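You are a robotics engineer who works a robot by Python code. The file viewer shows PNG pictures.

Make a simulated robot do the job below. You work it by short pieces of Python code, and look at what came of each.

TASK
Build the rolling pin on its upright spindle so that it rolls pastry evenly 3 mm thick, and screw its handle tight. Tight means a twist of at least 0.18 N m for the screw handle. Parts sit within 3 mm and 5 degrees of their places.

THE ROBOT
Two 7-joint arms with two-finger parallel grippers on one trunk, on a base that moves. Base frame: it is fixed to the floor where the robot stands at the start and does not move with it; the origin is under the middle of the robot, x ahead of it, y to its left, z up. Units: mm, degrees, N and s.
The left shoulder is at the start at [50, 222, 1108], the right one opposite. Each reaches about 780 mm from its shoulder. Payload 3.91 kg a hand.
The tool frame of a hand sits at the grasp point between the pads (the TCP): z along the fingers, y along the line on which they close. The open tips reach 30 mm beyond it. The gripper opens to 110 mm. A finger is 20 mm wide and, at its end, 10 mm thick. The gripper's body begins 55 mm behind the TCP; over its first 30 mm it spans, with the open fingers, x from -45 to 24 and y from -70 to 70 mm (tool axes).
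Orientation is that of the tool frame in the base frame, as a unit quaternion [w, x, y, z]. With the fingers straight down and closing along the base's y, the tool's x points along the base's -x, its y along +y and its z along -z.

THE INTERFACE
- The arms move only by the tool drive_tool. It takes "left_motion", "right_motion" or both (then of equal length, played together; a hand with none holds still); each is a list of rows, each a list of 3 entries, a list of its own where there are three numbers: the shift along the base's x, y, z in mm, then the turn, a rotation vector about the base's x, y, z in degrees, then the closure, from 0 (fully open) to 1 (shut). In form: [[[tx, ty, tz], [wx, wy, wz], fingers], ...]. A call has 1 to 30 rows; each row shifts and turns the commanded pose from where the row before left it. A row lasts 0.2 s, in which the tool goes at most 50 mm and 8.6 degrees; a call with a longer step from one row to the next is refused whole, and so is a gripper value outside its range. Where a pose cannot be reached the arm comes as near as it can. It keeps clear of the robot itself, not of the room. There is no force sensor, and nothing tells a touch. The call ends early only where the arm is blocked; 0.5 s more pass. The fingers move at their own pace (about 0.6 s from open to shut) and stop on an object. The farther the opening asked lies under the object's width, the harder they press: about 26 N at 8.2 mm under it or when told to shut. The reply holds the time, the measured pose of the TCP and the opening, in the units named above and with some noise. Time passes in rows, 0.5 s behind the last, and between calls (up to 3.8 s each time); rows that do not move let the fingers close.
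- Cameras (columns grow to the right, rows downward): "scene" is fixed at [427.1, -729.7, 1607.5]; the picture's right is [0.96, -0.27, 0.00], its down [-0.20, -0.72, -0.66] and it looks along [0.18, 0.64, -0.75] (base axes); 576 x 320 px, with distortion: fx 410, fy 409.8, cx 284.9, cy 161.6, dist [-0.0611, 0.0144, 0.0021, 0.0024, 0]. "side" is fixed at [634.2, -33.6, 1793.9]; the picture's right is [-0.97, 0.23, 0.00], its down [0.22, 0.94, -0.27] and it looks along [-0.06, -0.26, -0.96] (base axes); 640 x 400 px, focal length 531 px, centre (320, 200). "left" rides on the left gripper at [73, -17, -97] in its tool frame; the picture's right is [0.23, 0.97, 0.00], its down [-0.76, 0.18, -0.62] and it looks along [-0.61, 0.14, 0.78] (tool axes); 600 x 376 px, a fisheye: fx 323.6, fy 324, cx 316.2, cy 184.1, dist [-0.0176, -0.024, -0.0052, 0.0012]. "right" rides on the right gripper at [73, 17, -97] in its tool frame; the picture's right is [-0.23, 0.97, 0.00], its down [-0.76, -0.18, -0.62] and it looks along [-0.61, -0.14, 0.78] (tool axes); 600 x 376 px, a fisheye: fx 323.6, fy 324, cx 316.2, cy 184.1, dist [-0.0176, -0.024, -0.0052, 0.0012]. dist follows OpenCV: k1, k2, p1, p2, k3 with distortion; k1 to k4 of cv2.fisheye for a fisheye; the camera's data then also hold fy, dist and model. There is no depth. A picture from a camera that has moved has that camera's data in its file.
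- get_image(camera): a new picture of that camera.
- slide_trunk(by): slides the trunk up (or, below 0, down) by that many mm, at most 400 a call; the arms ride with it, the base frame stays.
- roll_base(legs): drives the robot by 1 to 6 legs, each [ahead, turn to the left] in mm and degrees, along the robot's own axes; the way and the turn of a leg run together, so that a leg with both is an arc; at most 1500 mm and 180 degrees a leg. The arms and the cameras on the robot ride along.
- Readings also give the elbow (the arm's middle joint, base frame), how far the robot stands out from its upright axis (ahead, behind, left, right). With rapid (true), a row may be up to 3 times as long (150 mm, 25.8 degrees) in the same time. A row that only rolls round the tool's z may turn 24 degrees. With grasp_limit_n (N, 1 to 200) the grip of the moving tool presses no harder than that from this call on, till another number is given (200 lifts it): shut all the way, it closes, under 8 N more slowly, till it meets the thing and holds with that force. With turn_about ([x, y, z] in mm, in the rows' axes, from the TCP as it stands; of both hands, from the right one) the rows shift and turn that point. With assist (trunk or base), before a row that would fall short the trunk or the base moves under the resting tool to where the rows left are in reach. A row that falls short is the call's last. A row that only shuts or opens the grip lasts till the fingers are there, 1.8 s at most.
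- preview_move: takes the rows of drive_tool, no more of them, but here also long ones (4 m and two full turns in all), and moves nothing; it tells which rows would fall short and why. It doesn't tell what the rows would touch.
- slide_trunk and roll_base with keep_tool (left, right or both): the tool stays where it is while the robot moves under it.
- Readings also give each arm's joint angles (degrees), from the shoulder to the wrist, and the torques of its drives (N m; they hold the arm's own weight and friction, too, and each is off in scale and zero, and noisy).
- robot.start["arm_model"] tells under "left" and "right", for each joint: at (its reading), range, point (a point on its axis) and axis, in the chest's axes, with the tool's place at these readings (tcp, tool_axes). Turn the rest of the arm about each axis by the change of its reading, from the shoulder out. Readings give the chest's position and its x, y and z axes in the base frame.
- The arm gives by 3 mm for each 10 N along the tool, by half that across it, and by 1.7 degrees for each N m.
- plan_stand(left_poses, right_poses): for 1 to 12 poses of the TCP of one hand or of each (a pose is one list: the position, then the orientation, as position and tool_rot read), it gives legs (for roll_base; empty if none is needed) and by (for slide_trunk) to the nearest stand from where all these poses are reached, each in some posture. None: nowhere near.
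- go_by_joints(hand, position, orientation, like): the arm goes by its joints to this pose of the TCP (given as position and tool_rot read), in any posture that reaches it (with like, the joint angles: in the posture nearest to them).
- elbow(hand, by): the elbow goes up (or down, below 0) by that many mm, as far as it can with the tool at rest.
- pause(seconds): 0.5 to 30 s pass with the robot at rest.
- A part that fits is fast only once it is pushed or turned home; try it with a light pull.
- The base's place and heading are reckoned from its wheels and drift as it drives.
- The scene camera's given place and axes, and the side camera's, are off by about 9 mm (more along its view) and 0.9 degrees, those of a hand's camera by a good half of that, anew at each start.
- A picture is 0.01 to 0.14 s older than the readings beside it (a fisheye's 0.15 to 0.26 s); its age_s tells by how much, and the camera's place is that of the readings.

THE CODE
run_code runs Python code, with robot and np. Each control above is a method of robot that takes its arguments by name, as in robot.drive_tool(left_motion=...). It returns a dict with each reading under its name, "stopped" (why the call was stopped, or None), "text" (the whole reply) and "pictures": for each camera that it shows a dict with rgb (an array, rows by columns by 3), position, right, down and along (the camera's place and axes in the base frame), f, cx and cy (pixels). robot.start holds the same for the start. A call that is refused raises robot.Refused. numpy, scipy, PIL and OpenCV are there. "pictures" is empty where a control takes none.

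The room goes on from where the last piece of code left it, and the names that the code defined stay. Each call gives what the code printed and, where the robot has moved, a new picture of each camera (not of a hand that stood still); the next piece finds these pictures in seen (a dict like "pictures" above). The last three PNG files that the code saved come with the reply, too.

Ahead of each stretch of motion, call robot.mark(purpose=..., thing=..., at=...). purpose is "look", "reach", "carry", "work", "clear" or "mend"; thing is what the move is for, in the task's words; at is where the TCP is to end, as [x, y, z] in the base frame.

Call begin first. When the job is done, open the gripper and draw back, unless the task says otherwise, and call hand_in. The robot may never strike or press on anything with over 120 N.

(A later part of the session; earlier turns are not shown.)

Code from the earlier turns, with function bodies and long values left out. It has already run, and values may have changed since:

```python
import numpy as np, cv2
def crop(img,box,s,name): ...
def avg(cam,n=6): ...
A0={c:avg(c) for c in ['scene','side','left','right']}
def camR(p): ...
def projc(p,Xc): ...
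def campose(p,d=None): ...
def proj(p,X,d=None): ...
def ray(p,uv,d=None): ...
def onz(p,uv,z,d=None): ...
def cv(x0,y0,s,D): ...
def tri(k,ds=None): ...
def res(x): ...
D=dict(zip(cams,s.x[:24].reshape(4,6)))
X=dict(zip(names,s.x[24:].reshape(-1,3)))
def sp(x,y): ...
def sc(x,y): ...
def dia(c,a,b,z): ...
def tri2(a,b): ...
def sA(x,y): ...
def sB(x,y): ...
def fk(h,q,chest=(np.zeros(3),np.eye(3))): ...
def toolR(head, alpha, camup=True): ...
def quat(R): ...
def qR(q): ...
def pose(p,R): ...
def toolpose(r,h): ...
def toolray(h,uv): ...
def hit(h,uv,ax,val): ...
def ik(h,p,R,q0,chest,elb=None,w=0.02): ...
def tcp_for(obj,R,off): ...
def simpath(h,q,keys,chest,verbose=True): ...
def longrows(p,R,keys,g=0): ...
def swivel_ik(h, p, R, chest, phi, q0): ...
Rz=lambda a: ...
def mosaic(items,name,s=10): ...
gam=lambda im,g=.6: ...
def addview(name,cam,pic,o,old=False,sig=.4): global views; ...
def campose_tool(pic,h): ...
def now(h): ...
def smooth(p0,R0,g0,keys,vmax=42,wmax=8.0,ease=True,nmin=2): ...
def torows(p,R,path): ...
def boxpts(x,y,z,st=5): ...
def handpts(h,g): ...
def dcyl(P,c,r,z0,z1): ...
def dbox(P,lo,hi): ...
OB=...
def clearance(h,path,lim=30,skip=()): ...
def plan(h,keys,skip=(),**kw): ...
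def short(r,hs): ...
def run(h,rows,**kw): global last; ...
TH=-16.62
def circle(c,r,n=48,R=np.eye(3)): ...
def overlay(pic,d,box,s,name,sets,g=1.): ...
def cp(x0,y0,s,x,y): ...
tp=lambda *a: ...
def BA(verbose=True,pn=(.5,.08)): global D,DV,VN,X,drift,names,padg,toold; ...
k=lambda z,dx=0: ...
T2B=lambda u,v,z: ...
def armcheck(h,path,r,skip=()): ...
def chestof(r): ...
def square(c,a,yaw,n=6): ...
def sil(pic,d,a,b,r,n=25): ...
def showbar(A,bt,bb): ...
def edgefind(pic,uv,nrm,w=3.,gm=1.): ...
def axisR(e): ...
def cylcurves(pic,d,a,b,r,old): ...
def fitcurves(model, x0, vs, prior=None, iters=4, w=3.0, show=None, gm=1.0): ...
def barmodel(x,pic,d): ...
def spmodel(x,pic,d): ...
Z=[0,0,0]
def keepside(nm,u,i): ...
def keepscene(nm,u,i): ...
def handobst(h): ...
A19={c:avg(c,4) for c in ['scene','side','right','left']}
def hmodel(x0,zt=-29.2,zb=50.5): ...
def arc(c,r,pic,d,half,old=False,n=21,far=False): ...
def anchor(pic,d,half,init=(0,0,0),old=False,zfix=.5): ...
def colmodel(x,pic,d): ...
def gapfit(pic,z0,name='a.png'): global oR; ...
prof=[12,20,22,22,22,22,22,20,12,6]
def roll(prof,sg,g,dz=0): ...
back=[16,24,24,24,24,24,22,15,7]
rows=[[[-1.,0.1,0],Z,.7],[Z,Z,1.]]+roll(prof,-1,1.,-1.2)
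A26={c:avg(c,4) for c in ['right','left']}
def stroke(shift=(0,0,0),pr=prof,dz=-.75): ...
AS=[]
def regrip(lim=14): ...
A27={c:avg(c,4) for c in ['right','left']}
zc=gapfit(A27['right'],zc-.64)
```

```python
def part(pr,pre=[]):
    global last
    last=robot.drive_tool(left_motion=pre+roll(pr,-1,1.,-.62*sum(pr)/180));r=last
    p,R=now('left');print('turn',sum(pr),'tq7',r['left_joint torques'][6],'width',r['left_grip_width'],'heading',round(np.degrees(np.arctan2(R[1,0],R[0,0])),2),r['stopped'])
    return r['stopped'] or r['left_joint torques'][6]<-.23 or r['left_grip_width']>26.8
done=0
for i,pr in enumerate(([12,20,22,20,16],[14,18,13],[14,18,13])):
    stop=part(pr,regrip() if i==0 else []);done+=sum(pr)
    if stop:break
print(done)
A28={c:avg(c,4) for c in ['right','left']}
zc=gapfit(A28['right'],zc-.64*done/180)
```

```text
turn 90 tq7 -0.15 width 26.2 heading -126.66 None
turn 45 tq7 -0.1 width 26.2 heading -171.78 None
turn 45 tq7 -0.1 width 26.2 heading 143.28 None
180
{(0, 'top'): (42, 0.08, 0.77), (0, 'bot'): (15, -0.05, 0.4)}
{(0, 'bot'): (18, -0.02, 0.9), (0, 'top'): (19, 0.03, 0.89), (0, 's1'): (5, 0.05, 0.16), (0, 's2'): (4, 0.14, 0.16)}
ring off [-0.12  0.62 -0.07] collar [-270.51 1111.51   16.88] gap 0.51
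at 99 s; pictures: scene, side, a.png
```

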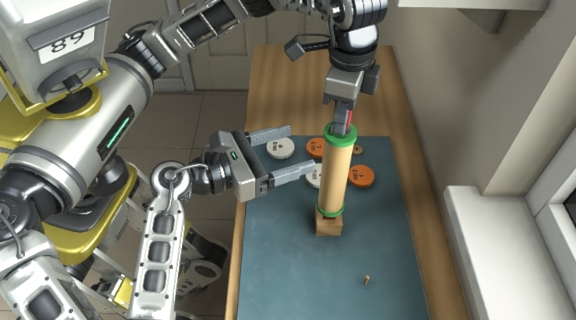

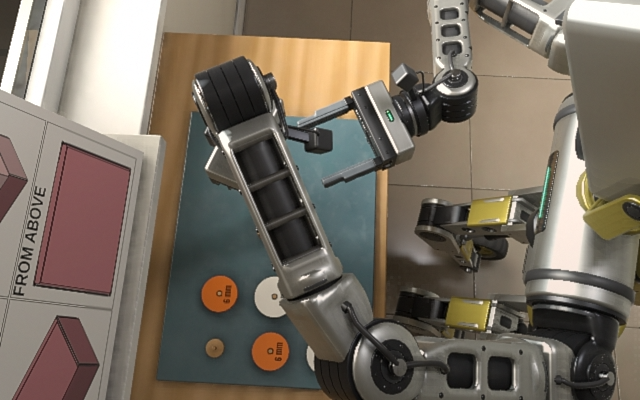

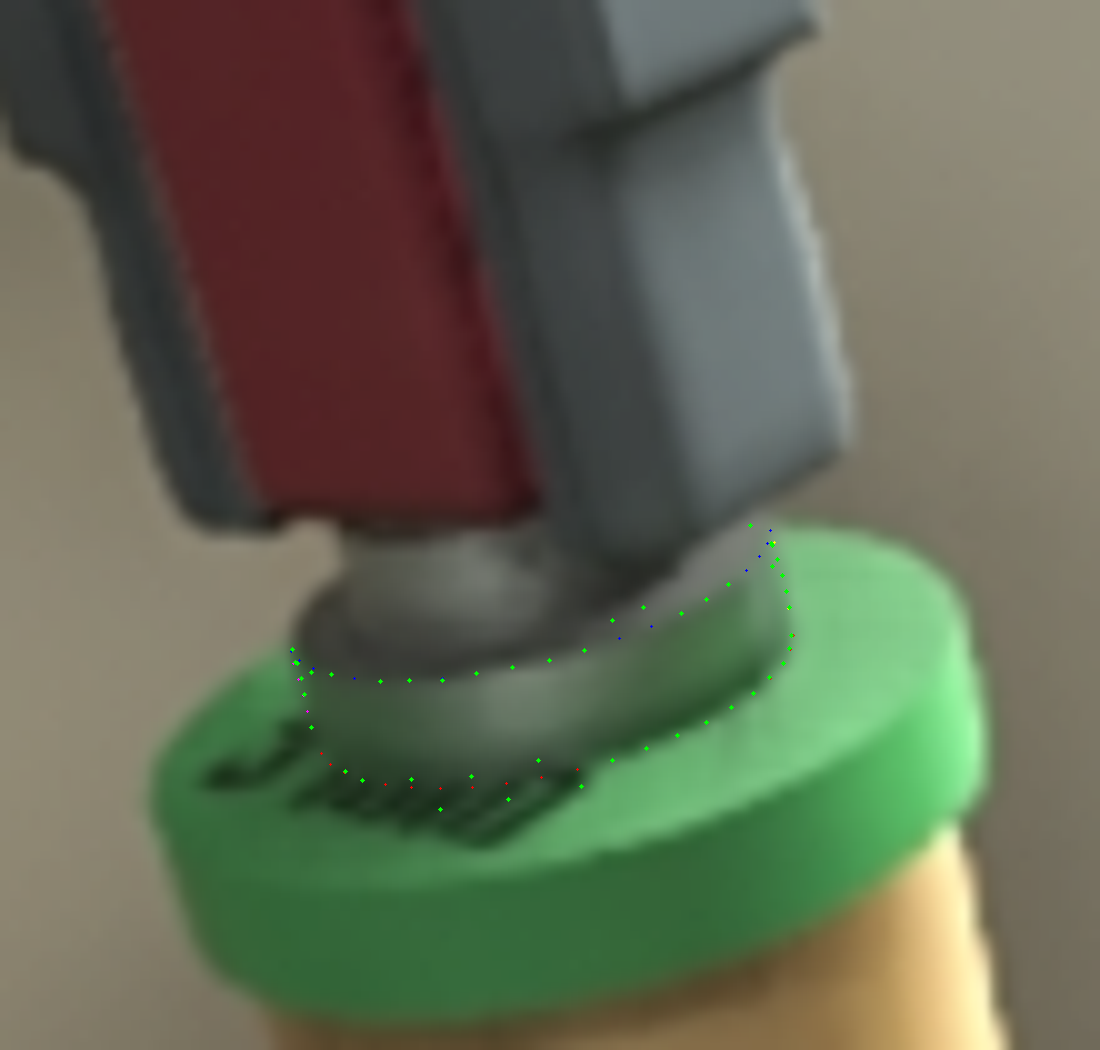

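```python
done=0
for i in range(6):
    pr=[10,12,8]
    stop=part(pr,regrip() if i==0 else []);done+=sum(pr)
    if stop:break
print(done)
A29={c:avg(c,4) for c in ['right','left']}
zc=gapfit(A29['right'],zc-.64*done/180)
crop(gam(A29['left']['rgb'],.7),(200,30,410,280),4,'b.png')
```

```text
turn 30 tq7 -0.06 width 25.7 heading -66.89 None
turn 30 tq7 -0.09 width 25.7 heading -96.93 None
turn 30 tq7 -0.02 width 25.7 heading -126.78 None
turn 30 tq7 -0.03 width 25.7 heading -156.81 None
turn 30 tq7 -0.36 width 25.8 heading 173.73 None
150
{(0, 'top'): (47, 0.06, 0.65), (0, 'bot'): (15, -0.11, 0.26)}
{(0, 'bot'): (20, 0.07, 0.97), (0, 'top'): (21, -0.09, 0.67), (0, 's1'): (5, 0.04, 0.29), (0, 's2'): (4, 0.1, 0.18)}
ring off [-0.34  0.23 -0.08] collar [-270.69 1111.04   16.84] gap 0.04
at 108 s; pictures: scene, left, side, a.png, b.png
```

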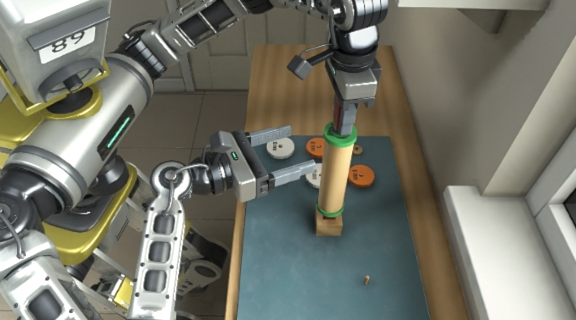

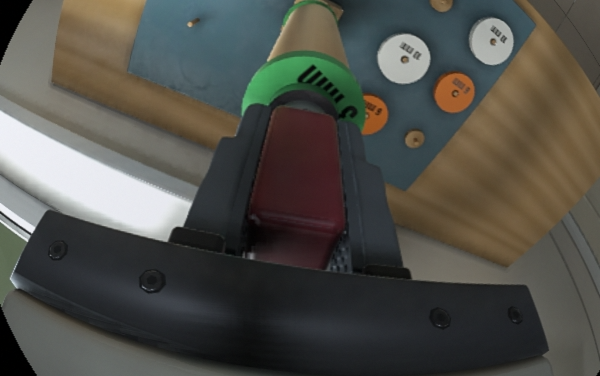

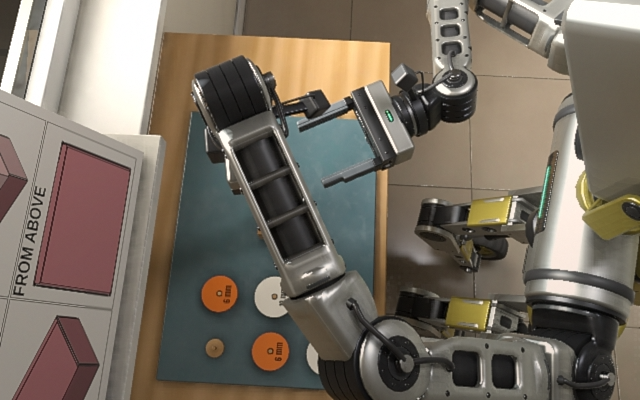

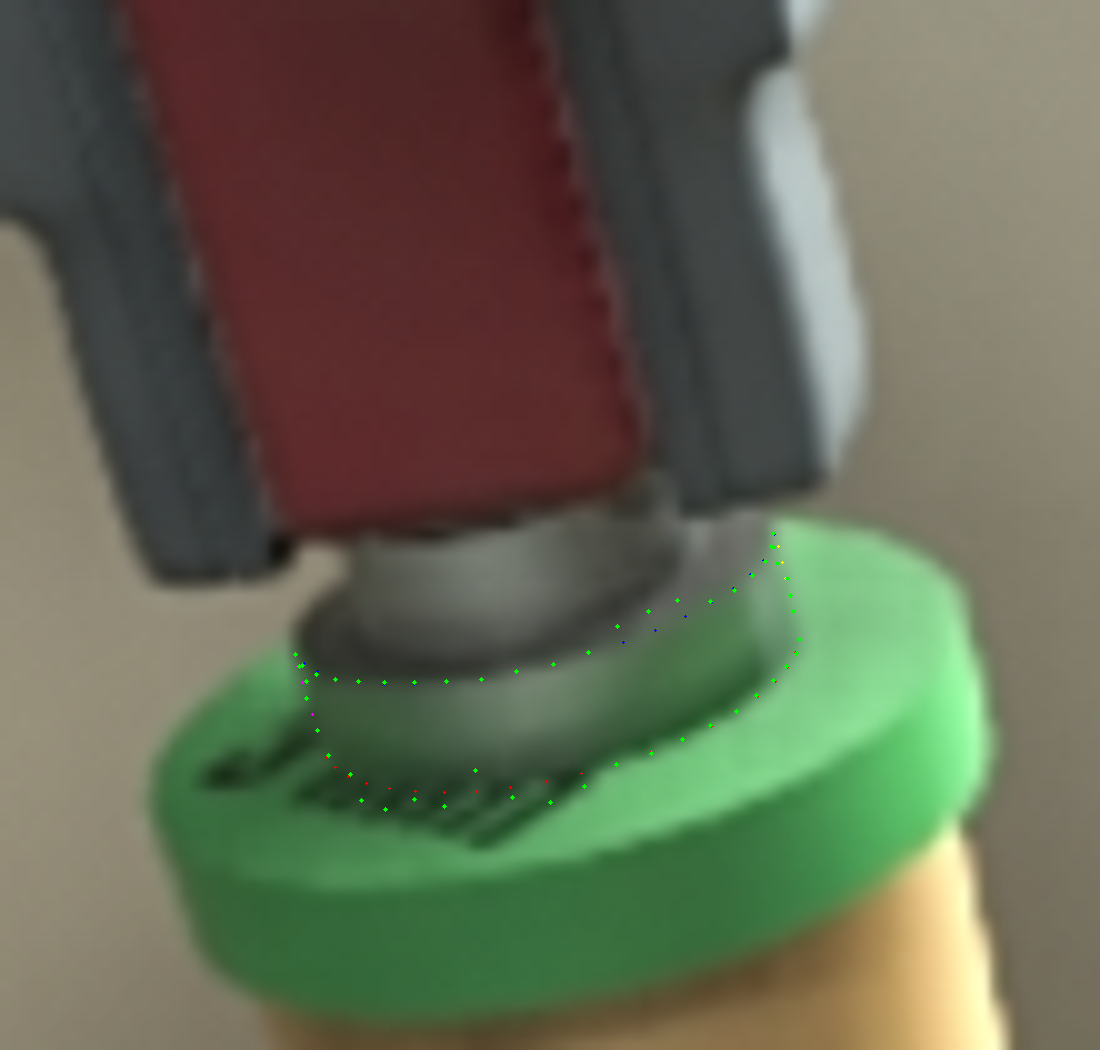

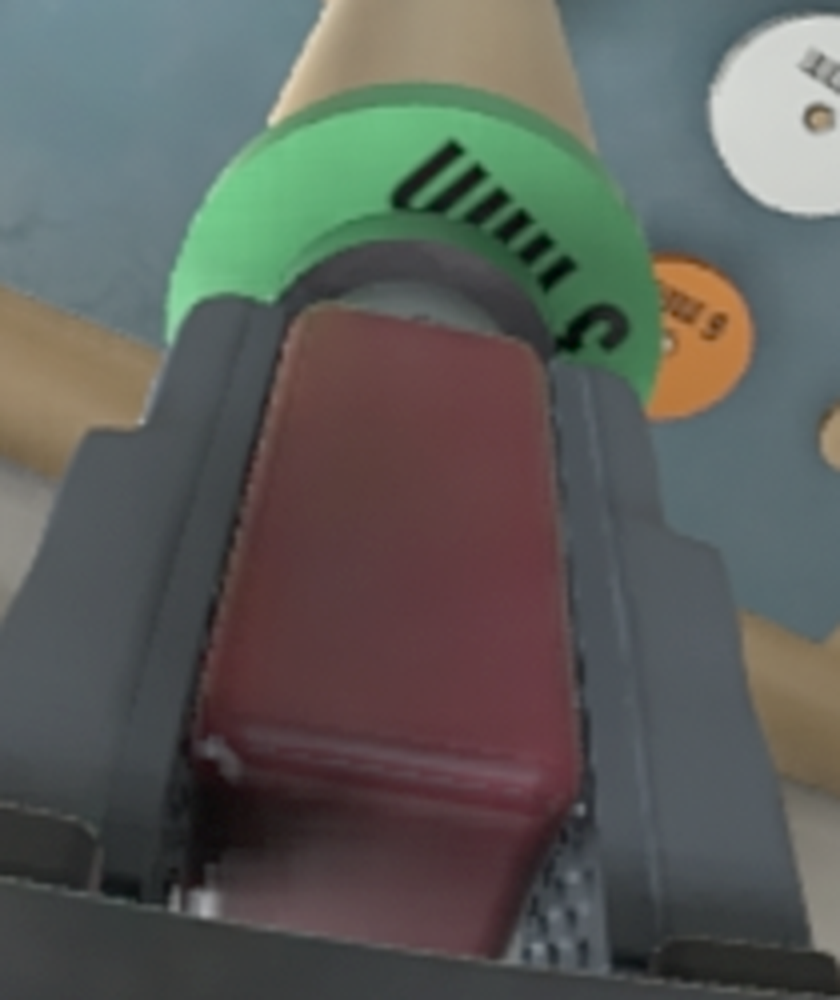

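```python
for i in range(2):
    r=robot.pause(seconds=.5);p,R=now('left')
    print(r['left_joint torques'],r['left_grip_width'],round(np.degrees(np.arctan2(R[1,0],R[0,0])),2),r['left_joint angles'])
last=r
B=avg('scene',4)
mosaic([(A['rgb'],(305,190,355,245)) for A in (A19['scene'],B)],'a.png',12)
```

```text
[21.04, 2.0, 5.19, -1.64, 0.21, 0.09, -0.23] 25.8 173.6 [122.5, 15.5, -98.1, 62.6, -62.5, 105.0, -108.5]
[20.97, 1.4, 5.41, -1.8, 0.18, 0.08, -0.22] 25.8 173.56 [122.5, 15.5, -98.1, 62.7, -62.5, 105.0, -108.6]
at 109 s; pictures: scene, side, a.png
```

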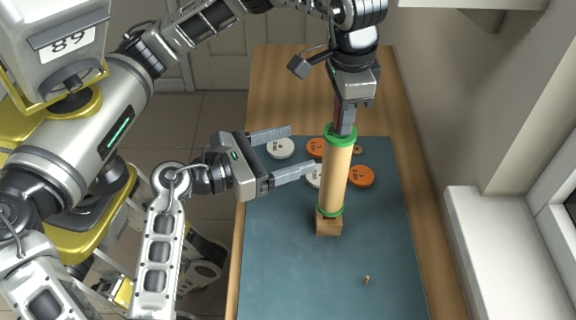

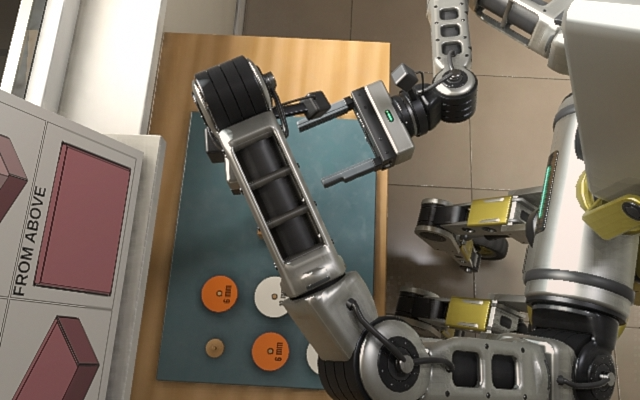

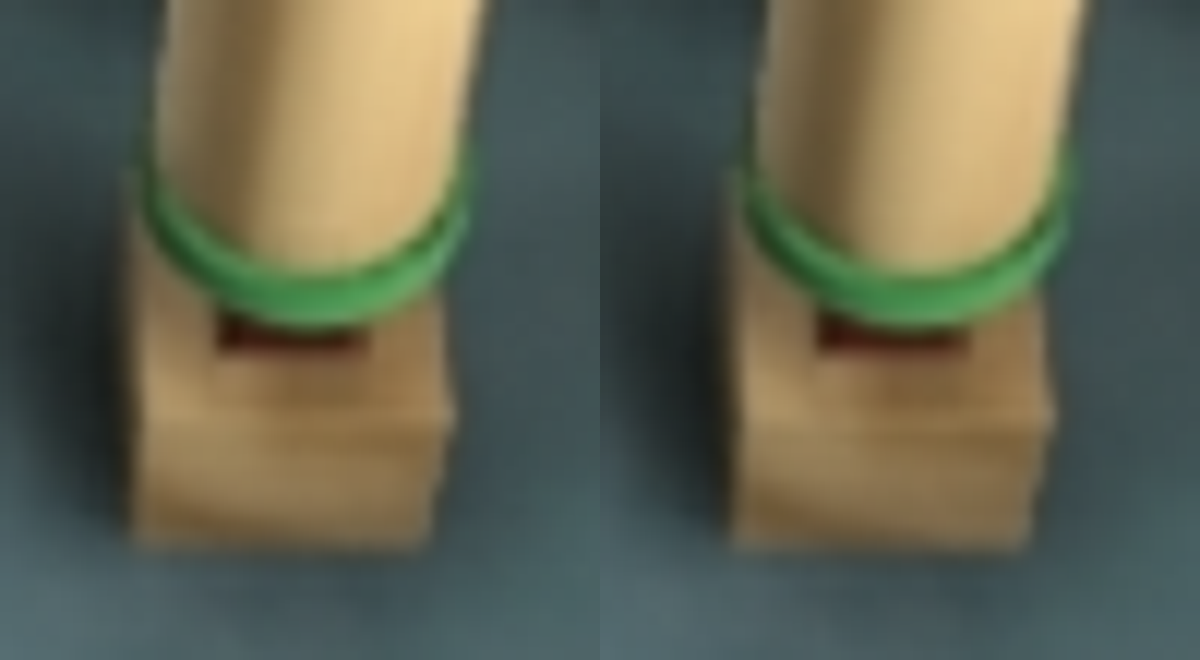

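```python
tot=0
for i in range(4):
    last=robot.drive_tool(left_motion=[[[0,0,-.1],[0,0,-2.5],1.],[Z,[0,0,-2.5],1.]],grasp_limit_n=20);r=last;tot+=5
    p,R=now('left');hdg=np.degrees(np.arctan2(R[1,0],R[0,0]));lag=hdg-(173.2-tot)
    print(tot,r['left_joint torques'],r['left_grip_width'],'lag',round(lag,2),r['stopped'])
    if r['stopped'] or r['left_joint torques'][6]<-.40 or lag>.75 or r['left_grip_width']>27:break
A30={c:avg(c,4) for c in ['right','left','scene']}
zc=gapfit(A30['right'],zc)
crop(gam(A30['left']['rgb'],.7),(200,30,410,280),4,'b.png')
mosaic([(A['rgb'],(305,190,355,245)) for A in (A19['scene'],A30['scene'])],'c.png',12)
```

```text
5 [18.6, 1.66, 5.13, -1.11, 0.21, 0.19, -0.34] 25.4 lag 0.48 None
10 [18.96, 0.54, 5.04, -1.44, 0.06, 0.17, -0.4] 25.4 lag 0.76 None
{(0, 'top'): (45, 0.1, 0.75), (0, 'bot'): (15, -0.06, 0.47)}
{(0, 'bot'): (19, 0.06, 1.03), (0, 'top'): (20, -0.05, 0.72), (0, 's1'): (5, -0.0, 0.32), (0, 's2'): (4, 0.48, 0.54)}
ring off [-0.05  1.07 -0.34] collar [-270.79 1111.15   16.85] gap 0.15
at 110 s; pictures: scene, left, side, a.png, b.png, c.png
```

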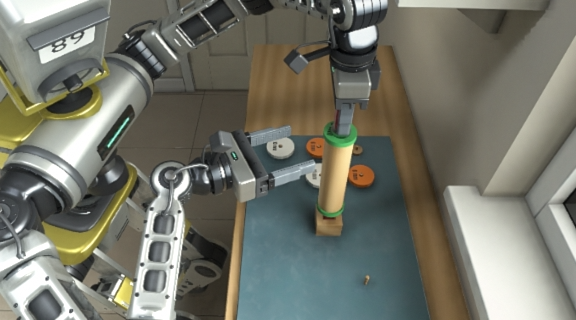

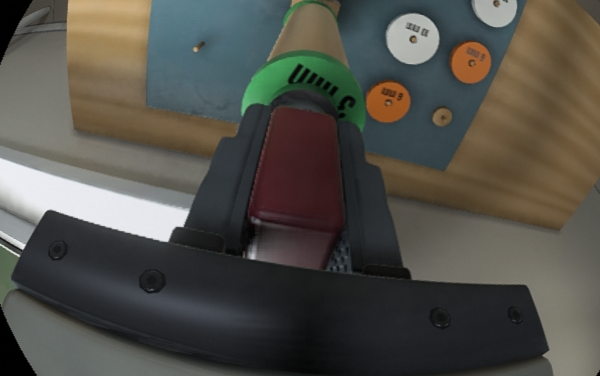

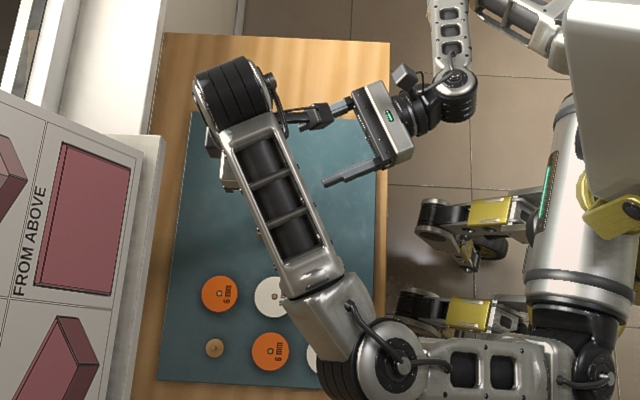

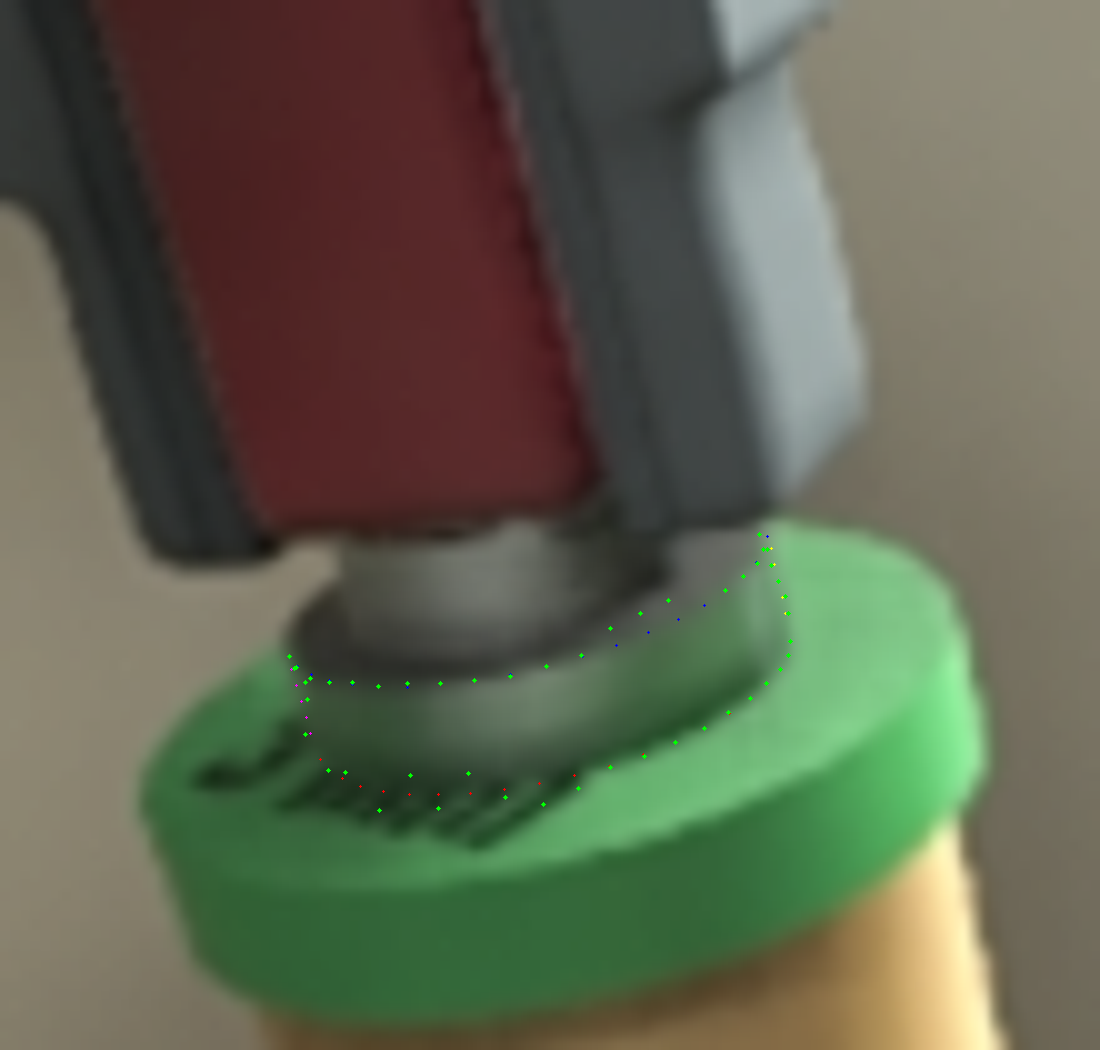

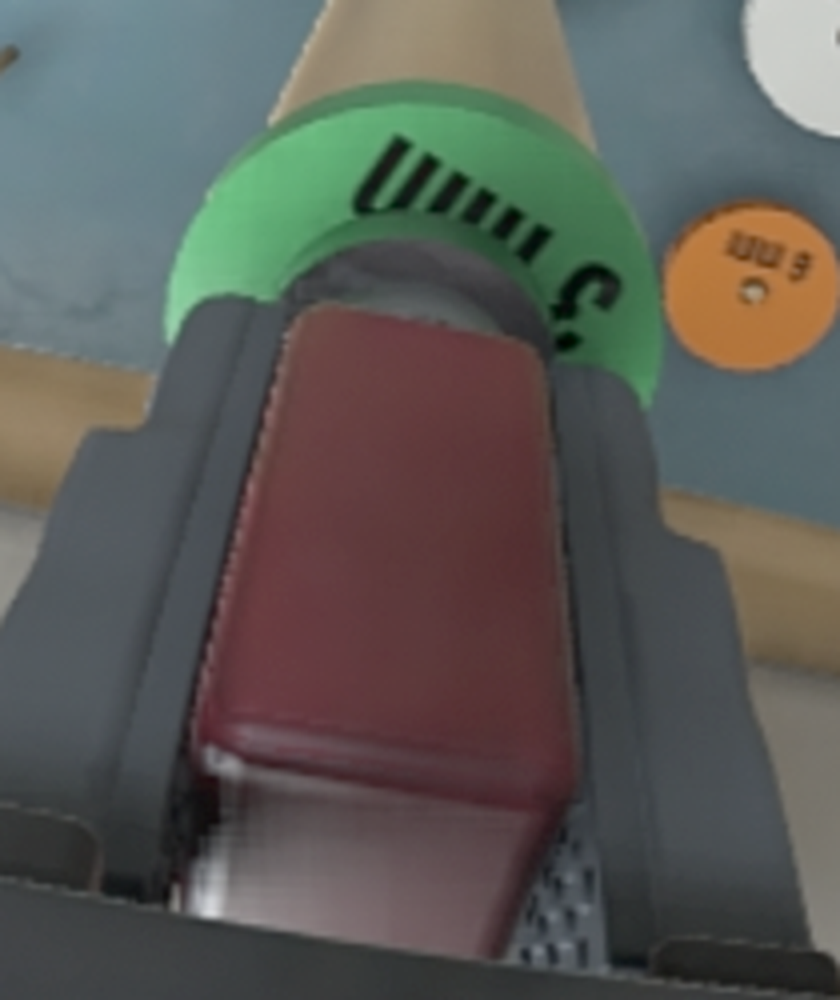

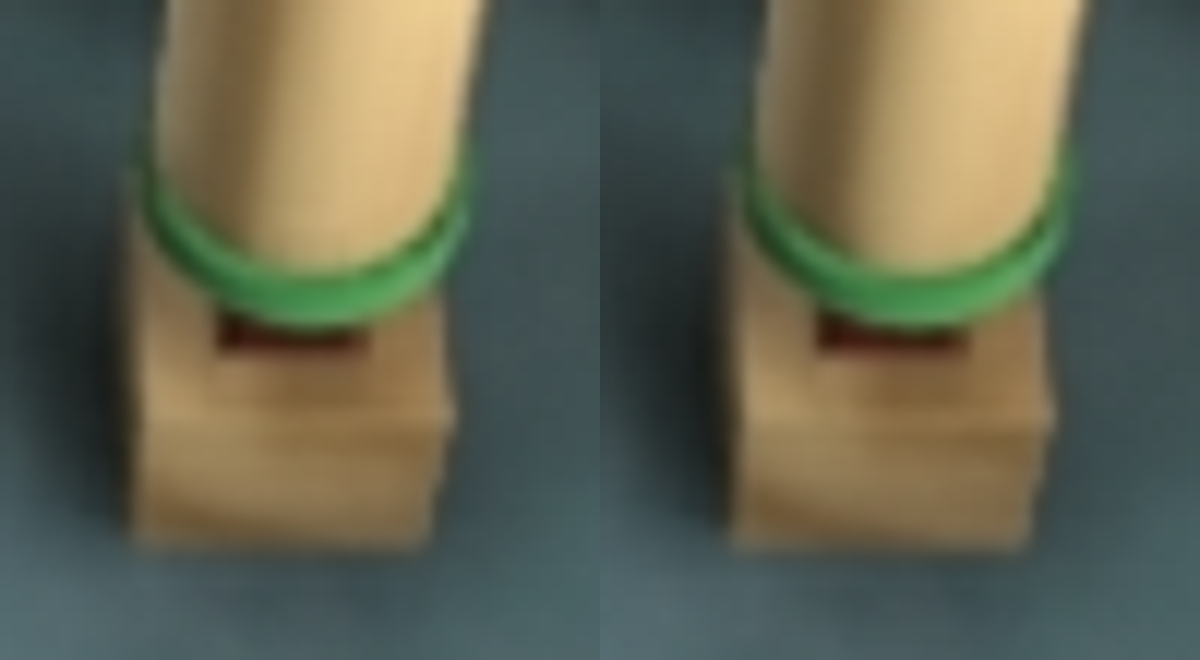

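```python
r=robot.pause(seconds=.5);last=r;lp,lR=now('left');print(r['left_joint torques'],'lag',np.degrees(np.arctan2(lR[1,0],lR[0,0]))-163.2)
OB['handle']=lambda P:dcyl(P,X['col'],17,1111,1191);OB['righthand']=handobst('right')
endL=T2B(-140,95,1215)
pathL=smooth(lp,lR,.3,[(lp+lR[:,0]*42+[0,0,38],lR,.2),(endL,lR,0)],vmax=32,nmin=8)
rp,rR=now('right');endR=T2B(-95,-175,1085);RE=toolR(TH+30,86)
pathR=smooth(rp,rR,.28,[(endR,RE,0)],vmax=32,nmin=len(pathL))
print(len(pathL),len(pathR),clearance('left',pathL,lim=50),armcheck('left',pathL,last),clearance('right',pathR,lim=60,skip=('righthand',)))
rowsL=torows(lp,lR,pathL);rowsR=torows(rp,rR,pathR)
print(robot.preview_move(left_motion=rowsL,right_motion=rowsR)['text'])
```

```text
[19.21, 0.87, 4.78, -1.55, 0.11, 0.09, -0.38] lag 0.6972337970096305
8 8 {'spindle': (34.1, 'f1', 0), 'barrel': (37.3, 'f1', 0), 'ring2': (26.7, 'f1', 0), 'handle': (19.7, 'f1', 0), 'righthand': (41.1, 'f2', 0), 'shelf': (33.7, 'wrist', 0)} ({'shelf': (33.7, 0)}, array([135.,  38., -89.,  97., -49., 112., -99.]), array([ 571.,  123., 1285.])) {'ring2': (58.4, 'f2', 0)}
every row is in reach
at 111 s; pictures: scene, side
```

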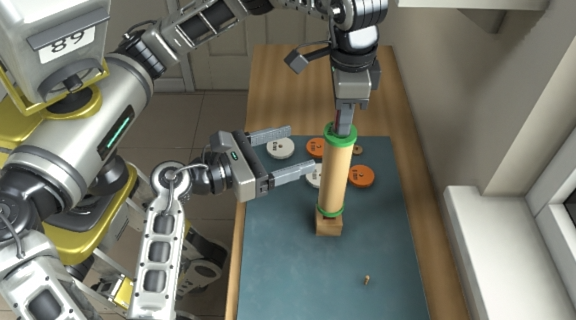

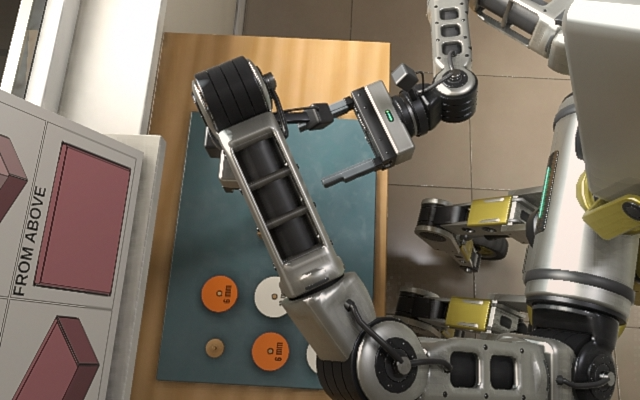

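```python
robot.mark(purpose="clear",thing="screw handle",at=[float(a) for a in endL])
last=robot.drive_tool(left_motion=[[Z,Z,.3]]+rowsL,right_motion=[[Z,Z,.28]]+rowsR);short(last,['left','right'])
AF={c:avg(c,4) for c in ['scene','side','right','left']}
c0_=np.array([659.4,-270.1,0])
for c,box,s,n in (('side',(215,135,325,255),8,'a.png'),('scene',(295,80,385,245),7,'b.png')):
    overlay(AF[c],D[c],box,s,n,[toold(circle(c0_+[0,0,1111],29)),toold(circle(c0_+[0,0,901],29)),toold(circle(c0_+[0,0,1190],15,16))])
mosaic([(A['side']['rgb'],(180,260,370,395)) for A in (A0,AF)],'c.png',3)
```

```text
left read [554.0, -137.4, 1214.6] width 109.4 q [140.1, 37.7, -95.7, 96.9, -46.3, 109.1, -102.6] tq [10.48, -2.05, 3.3, -1.92, 0.04, 0.09, -0.06] elbow [557.5, 130.4, 1298.6]
   cam-tcp [ 555.17 -137.69 1214.74] x [-0.956, 0.292, 0.002] z [-0.002, -0.0, -1.0]
right read [519.4, -410.9, 1086.2] width 107.9 q [67.3, 66.9, -67.4, 136.6, 19.2, -27.1, -114.5] tq [8.04, 2.06, 4.11, 1.23, -0.51, 0.37, -0.05] elbow [98.8, -617.6, 1063.3]
   cam-tcp [ 519.71 -410.84 1086.2 ] x [0.068, 0.011, 0.998] z [0.97, 0.234, -0.069]
chest [184.8, -103.0, 1108.9] clock 114.2 stopped None
at 114 s; pictures: scene, right, left, side, a.png, b.png, c.png
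```

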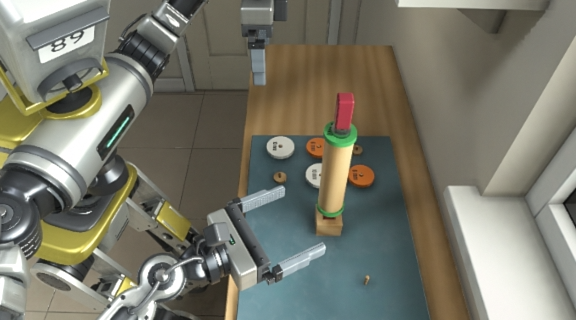

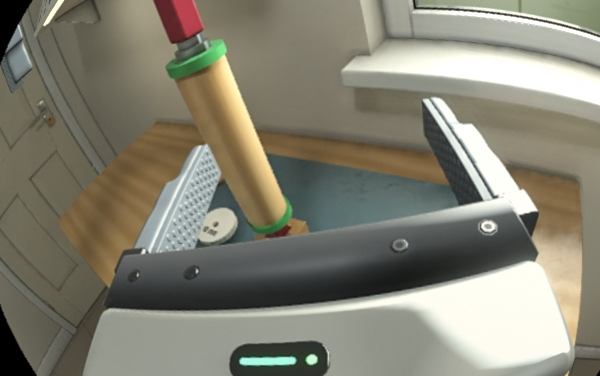

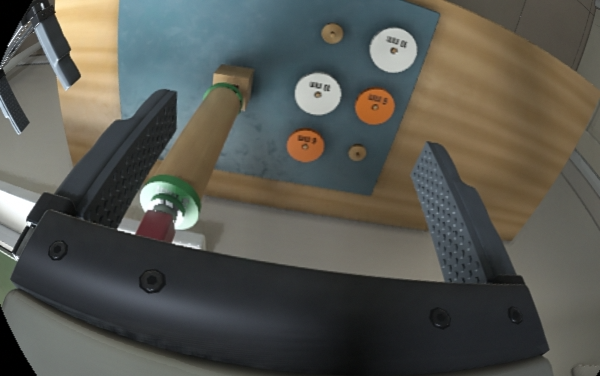

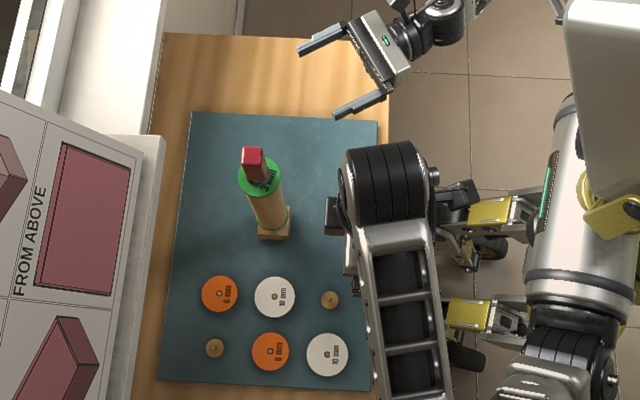

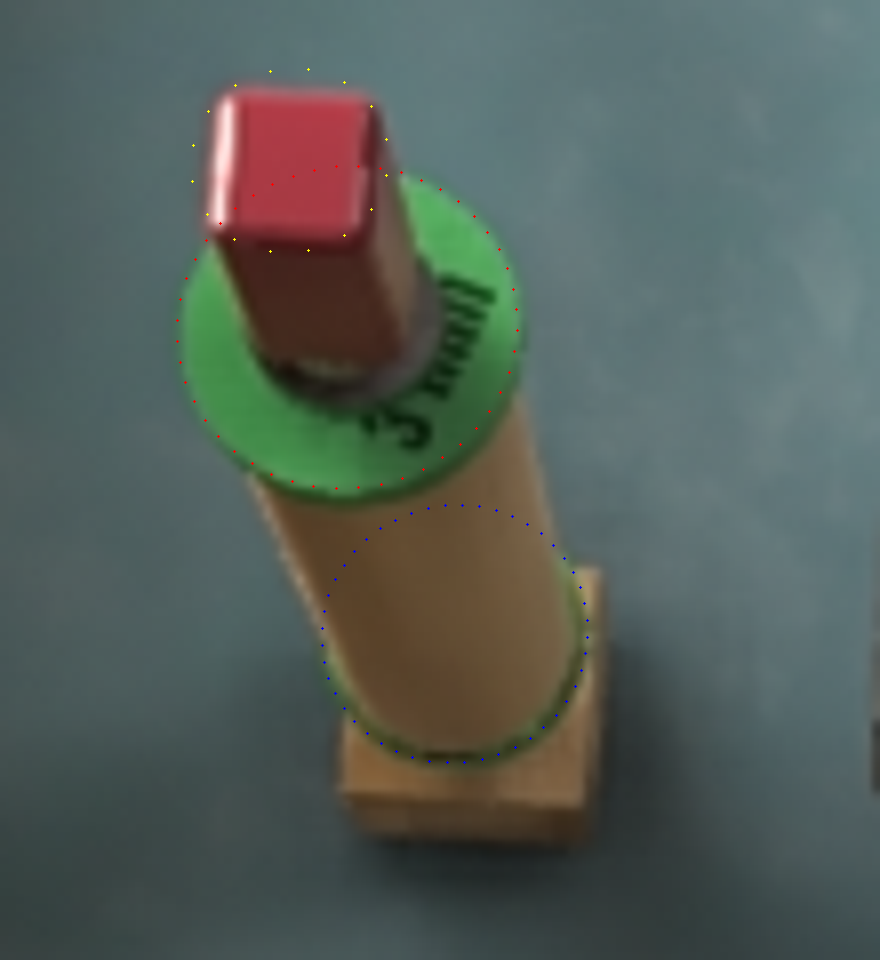

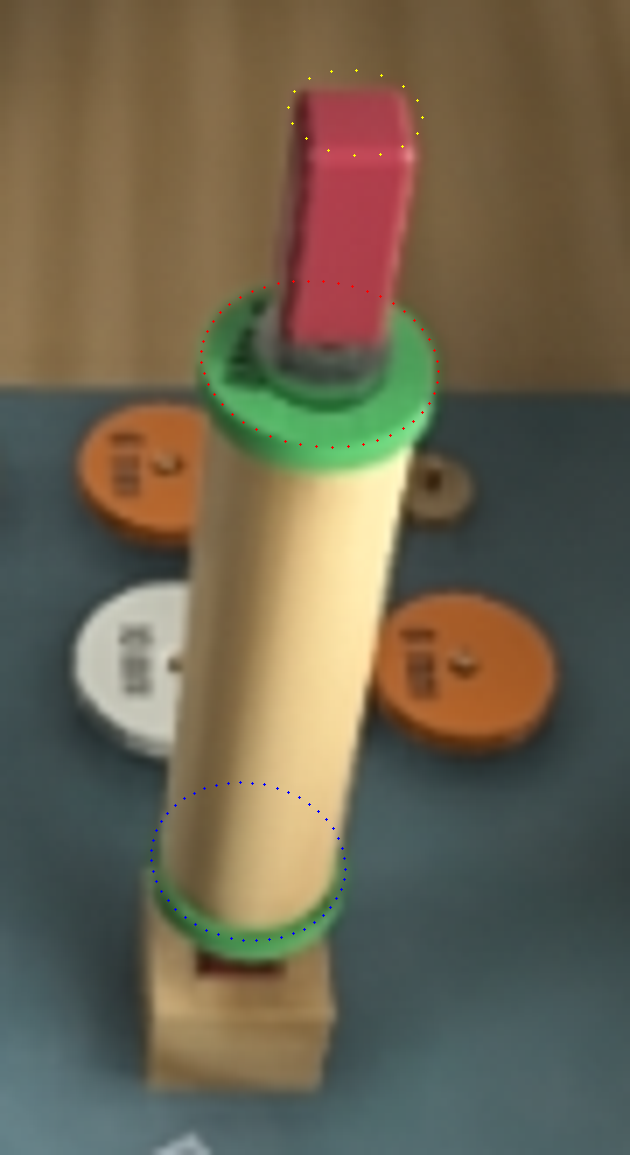

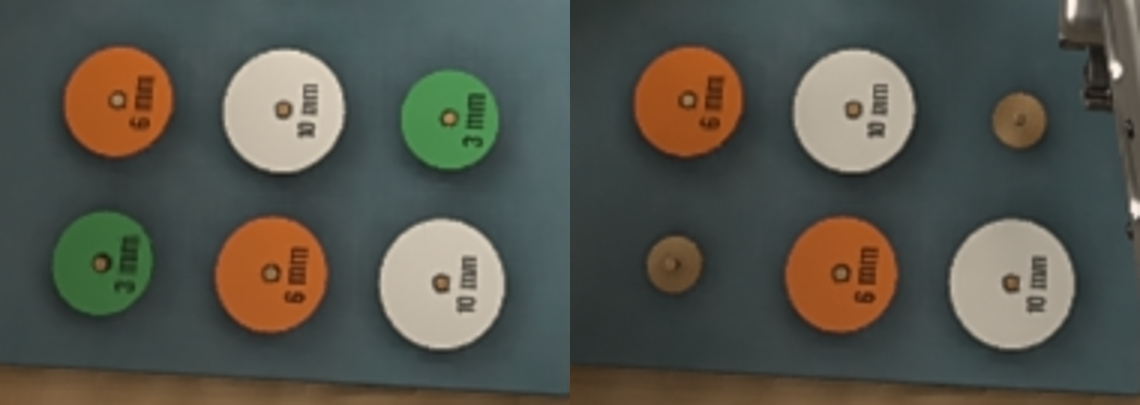

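Request:
hand_in()

```text
Handed in.
```

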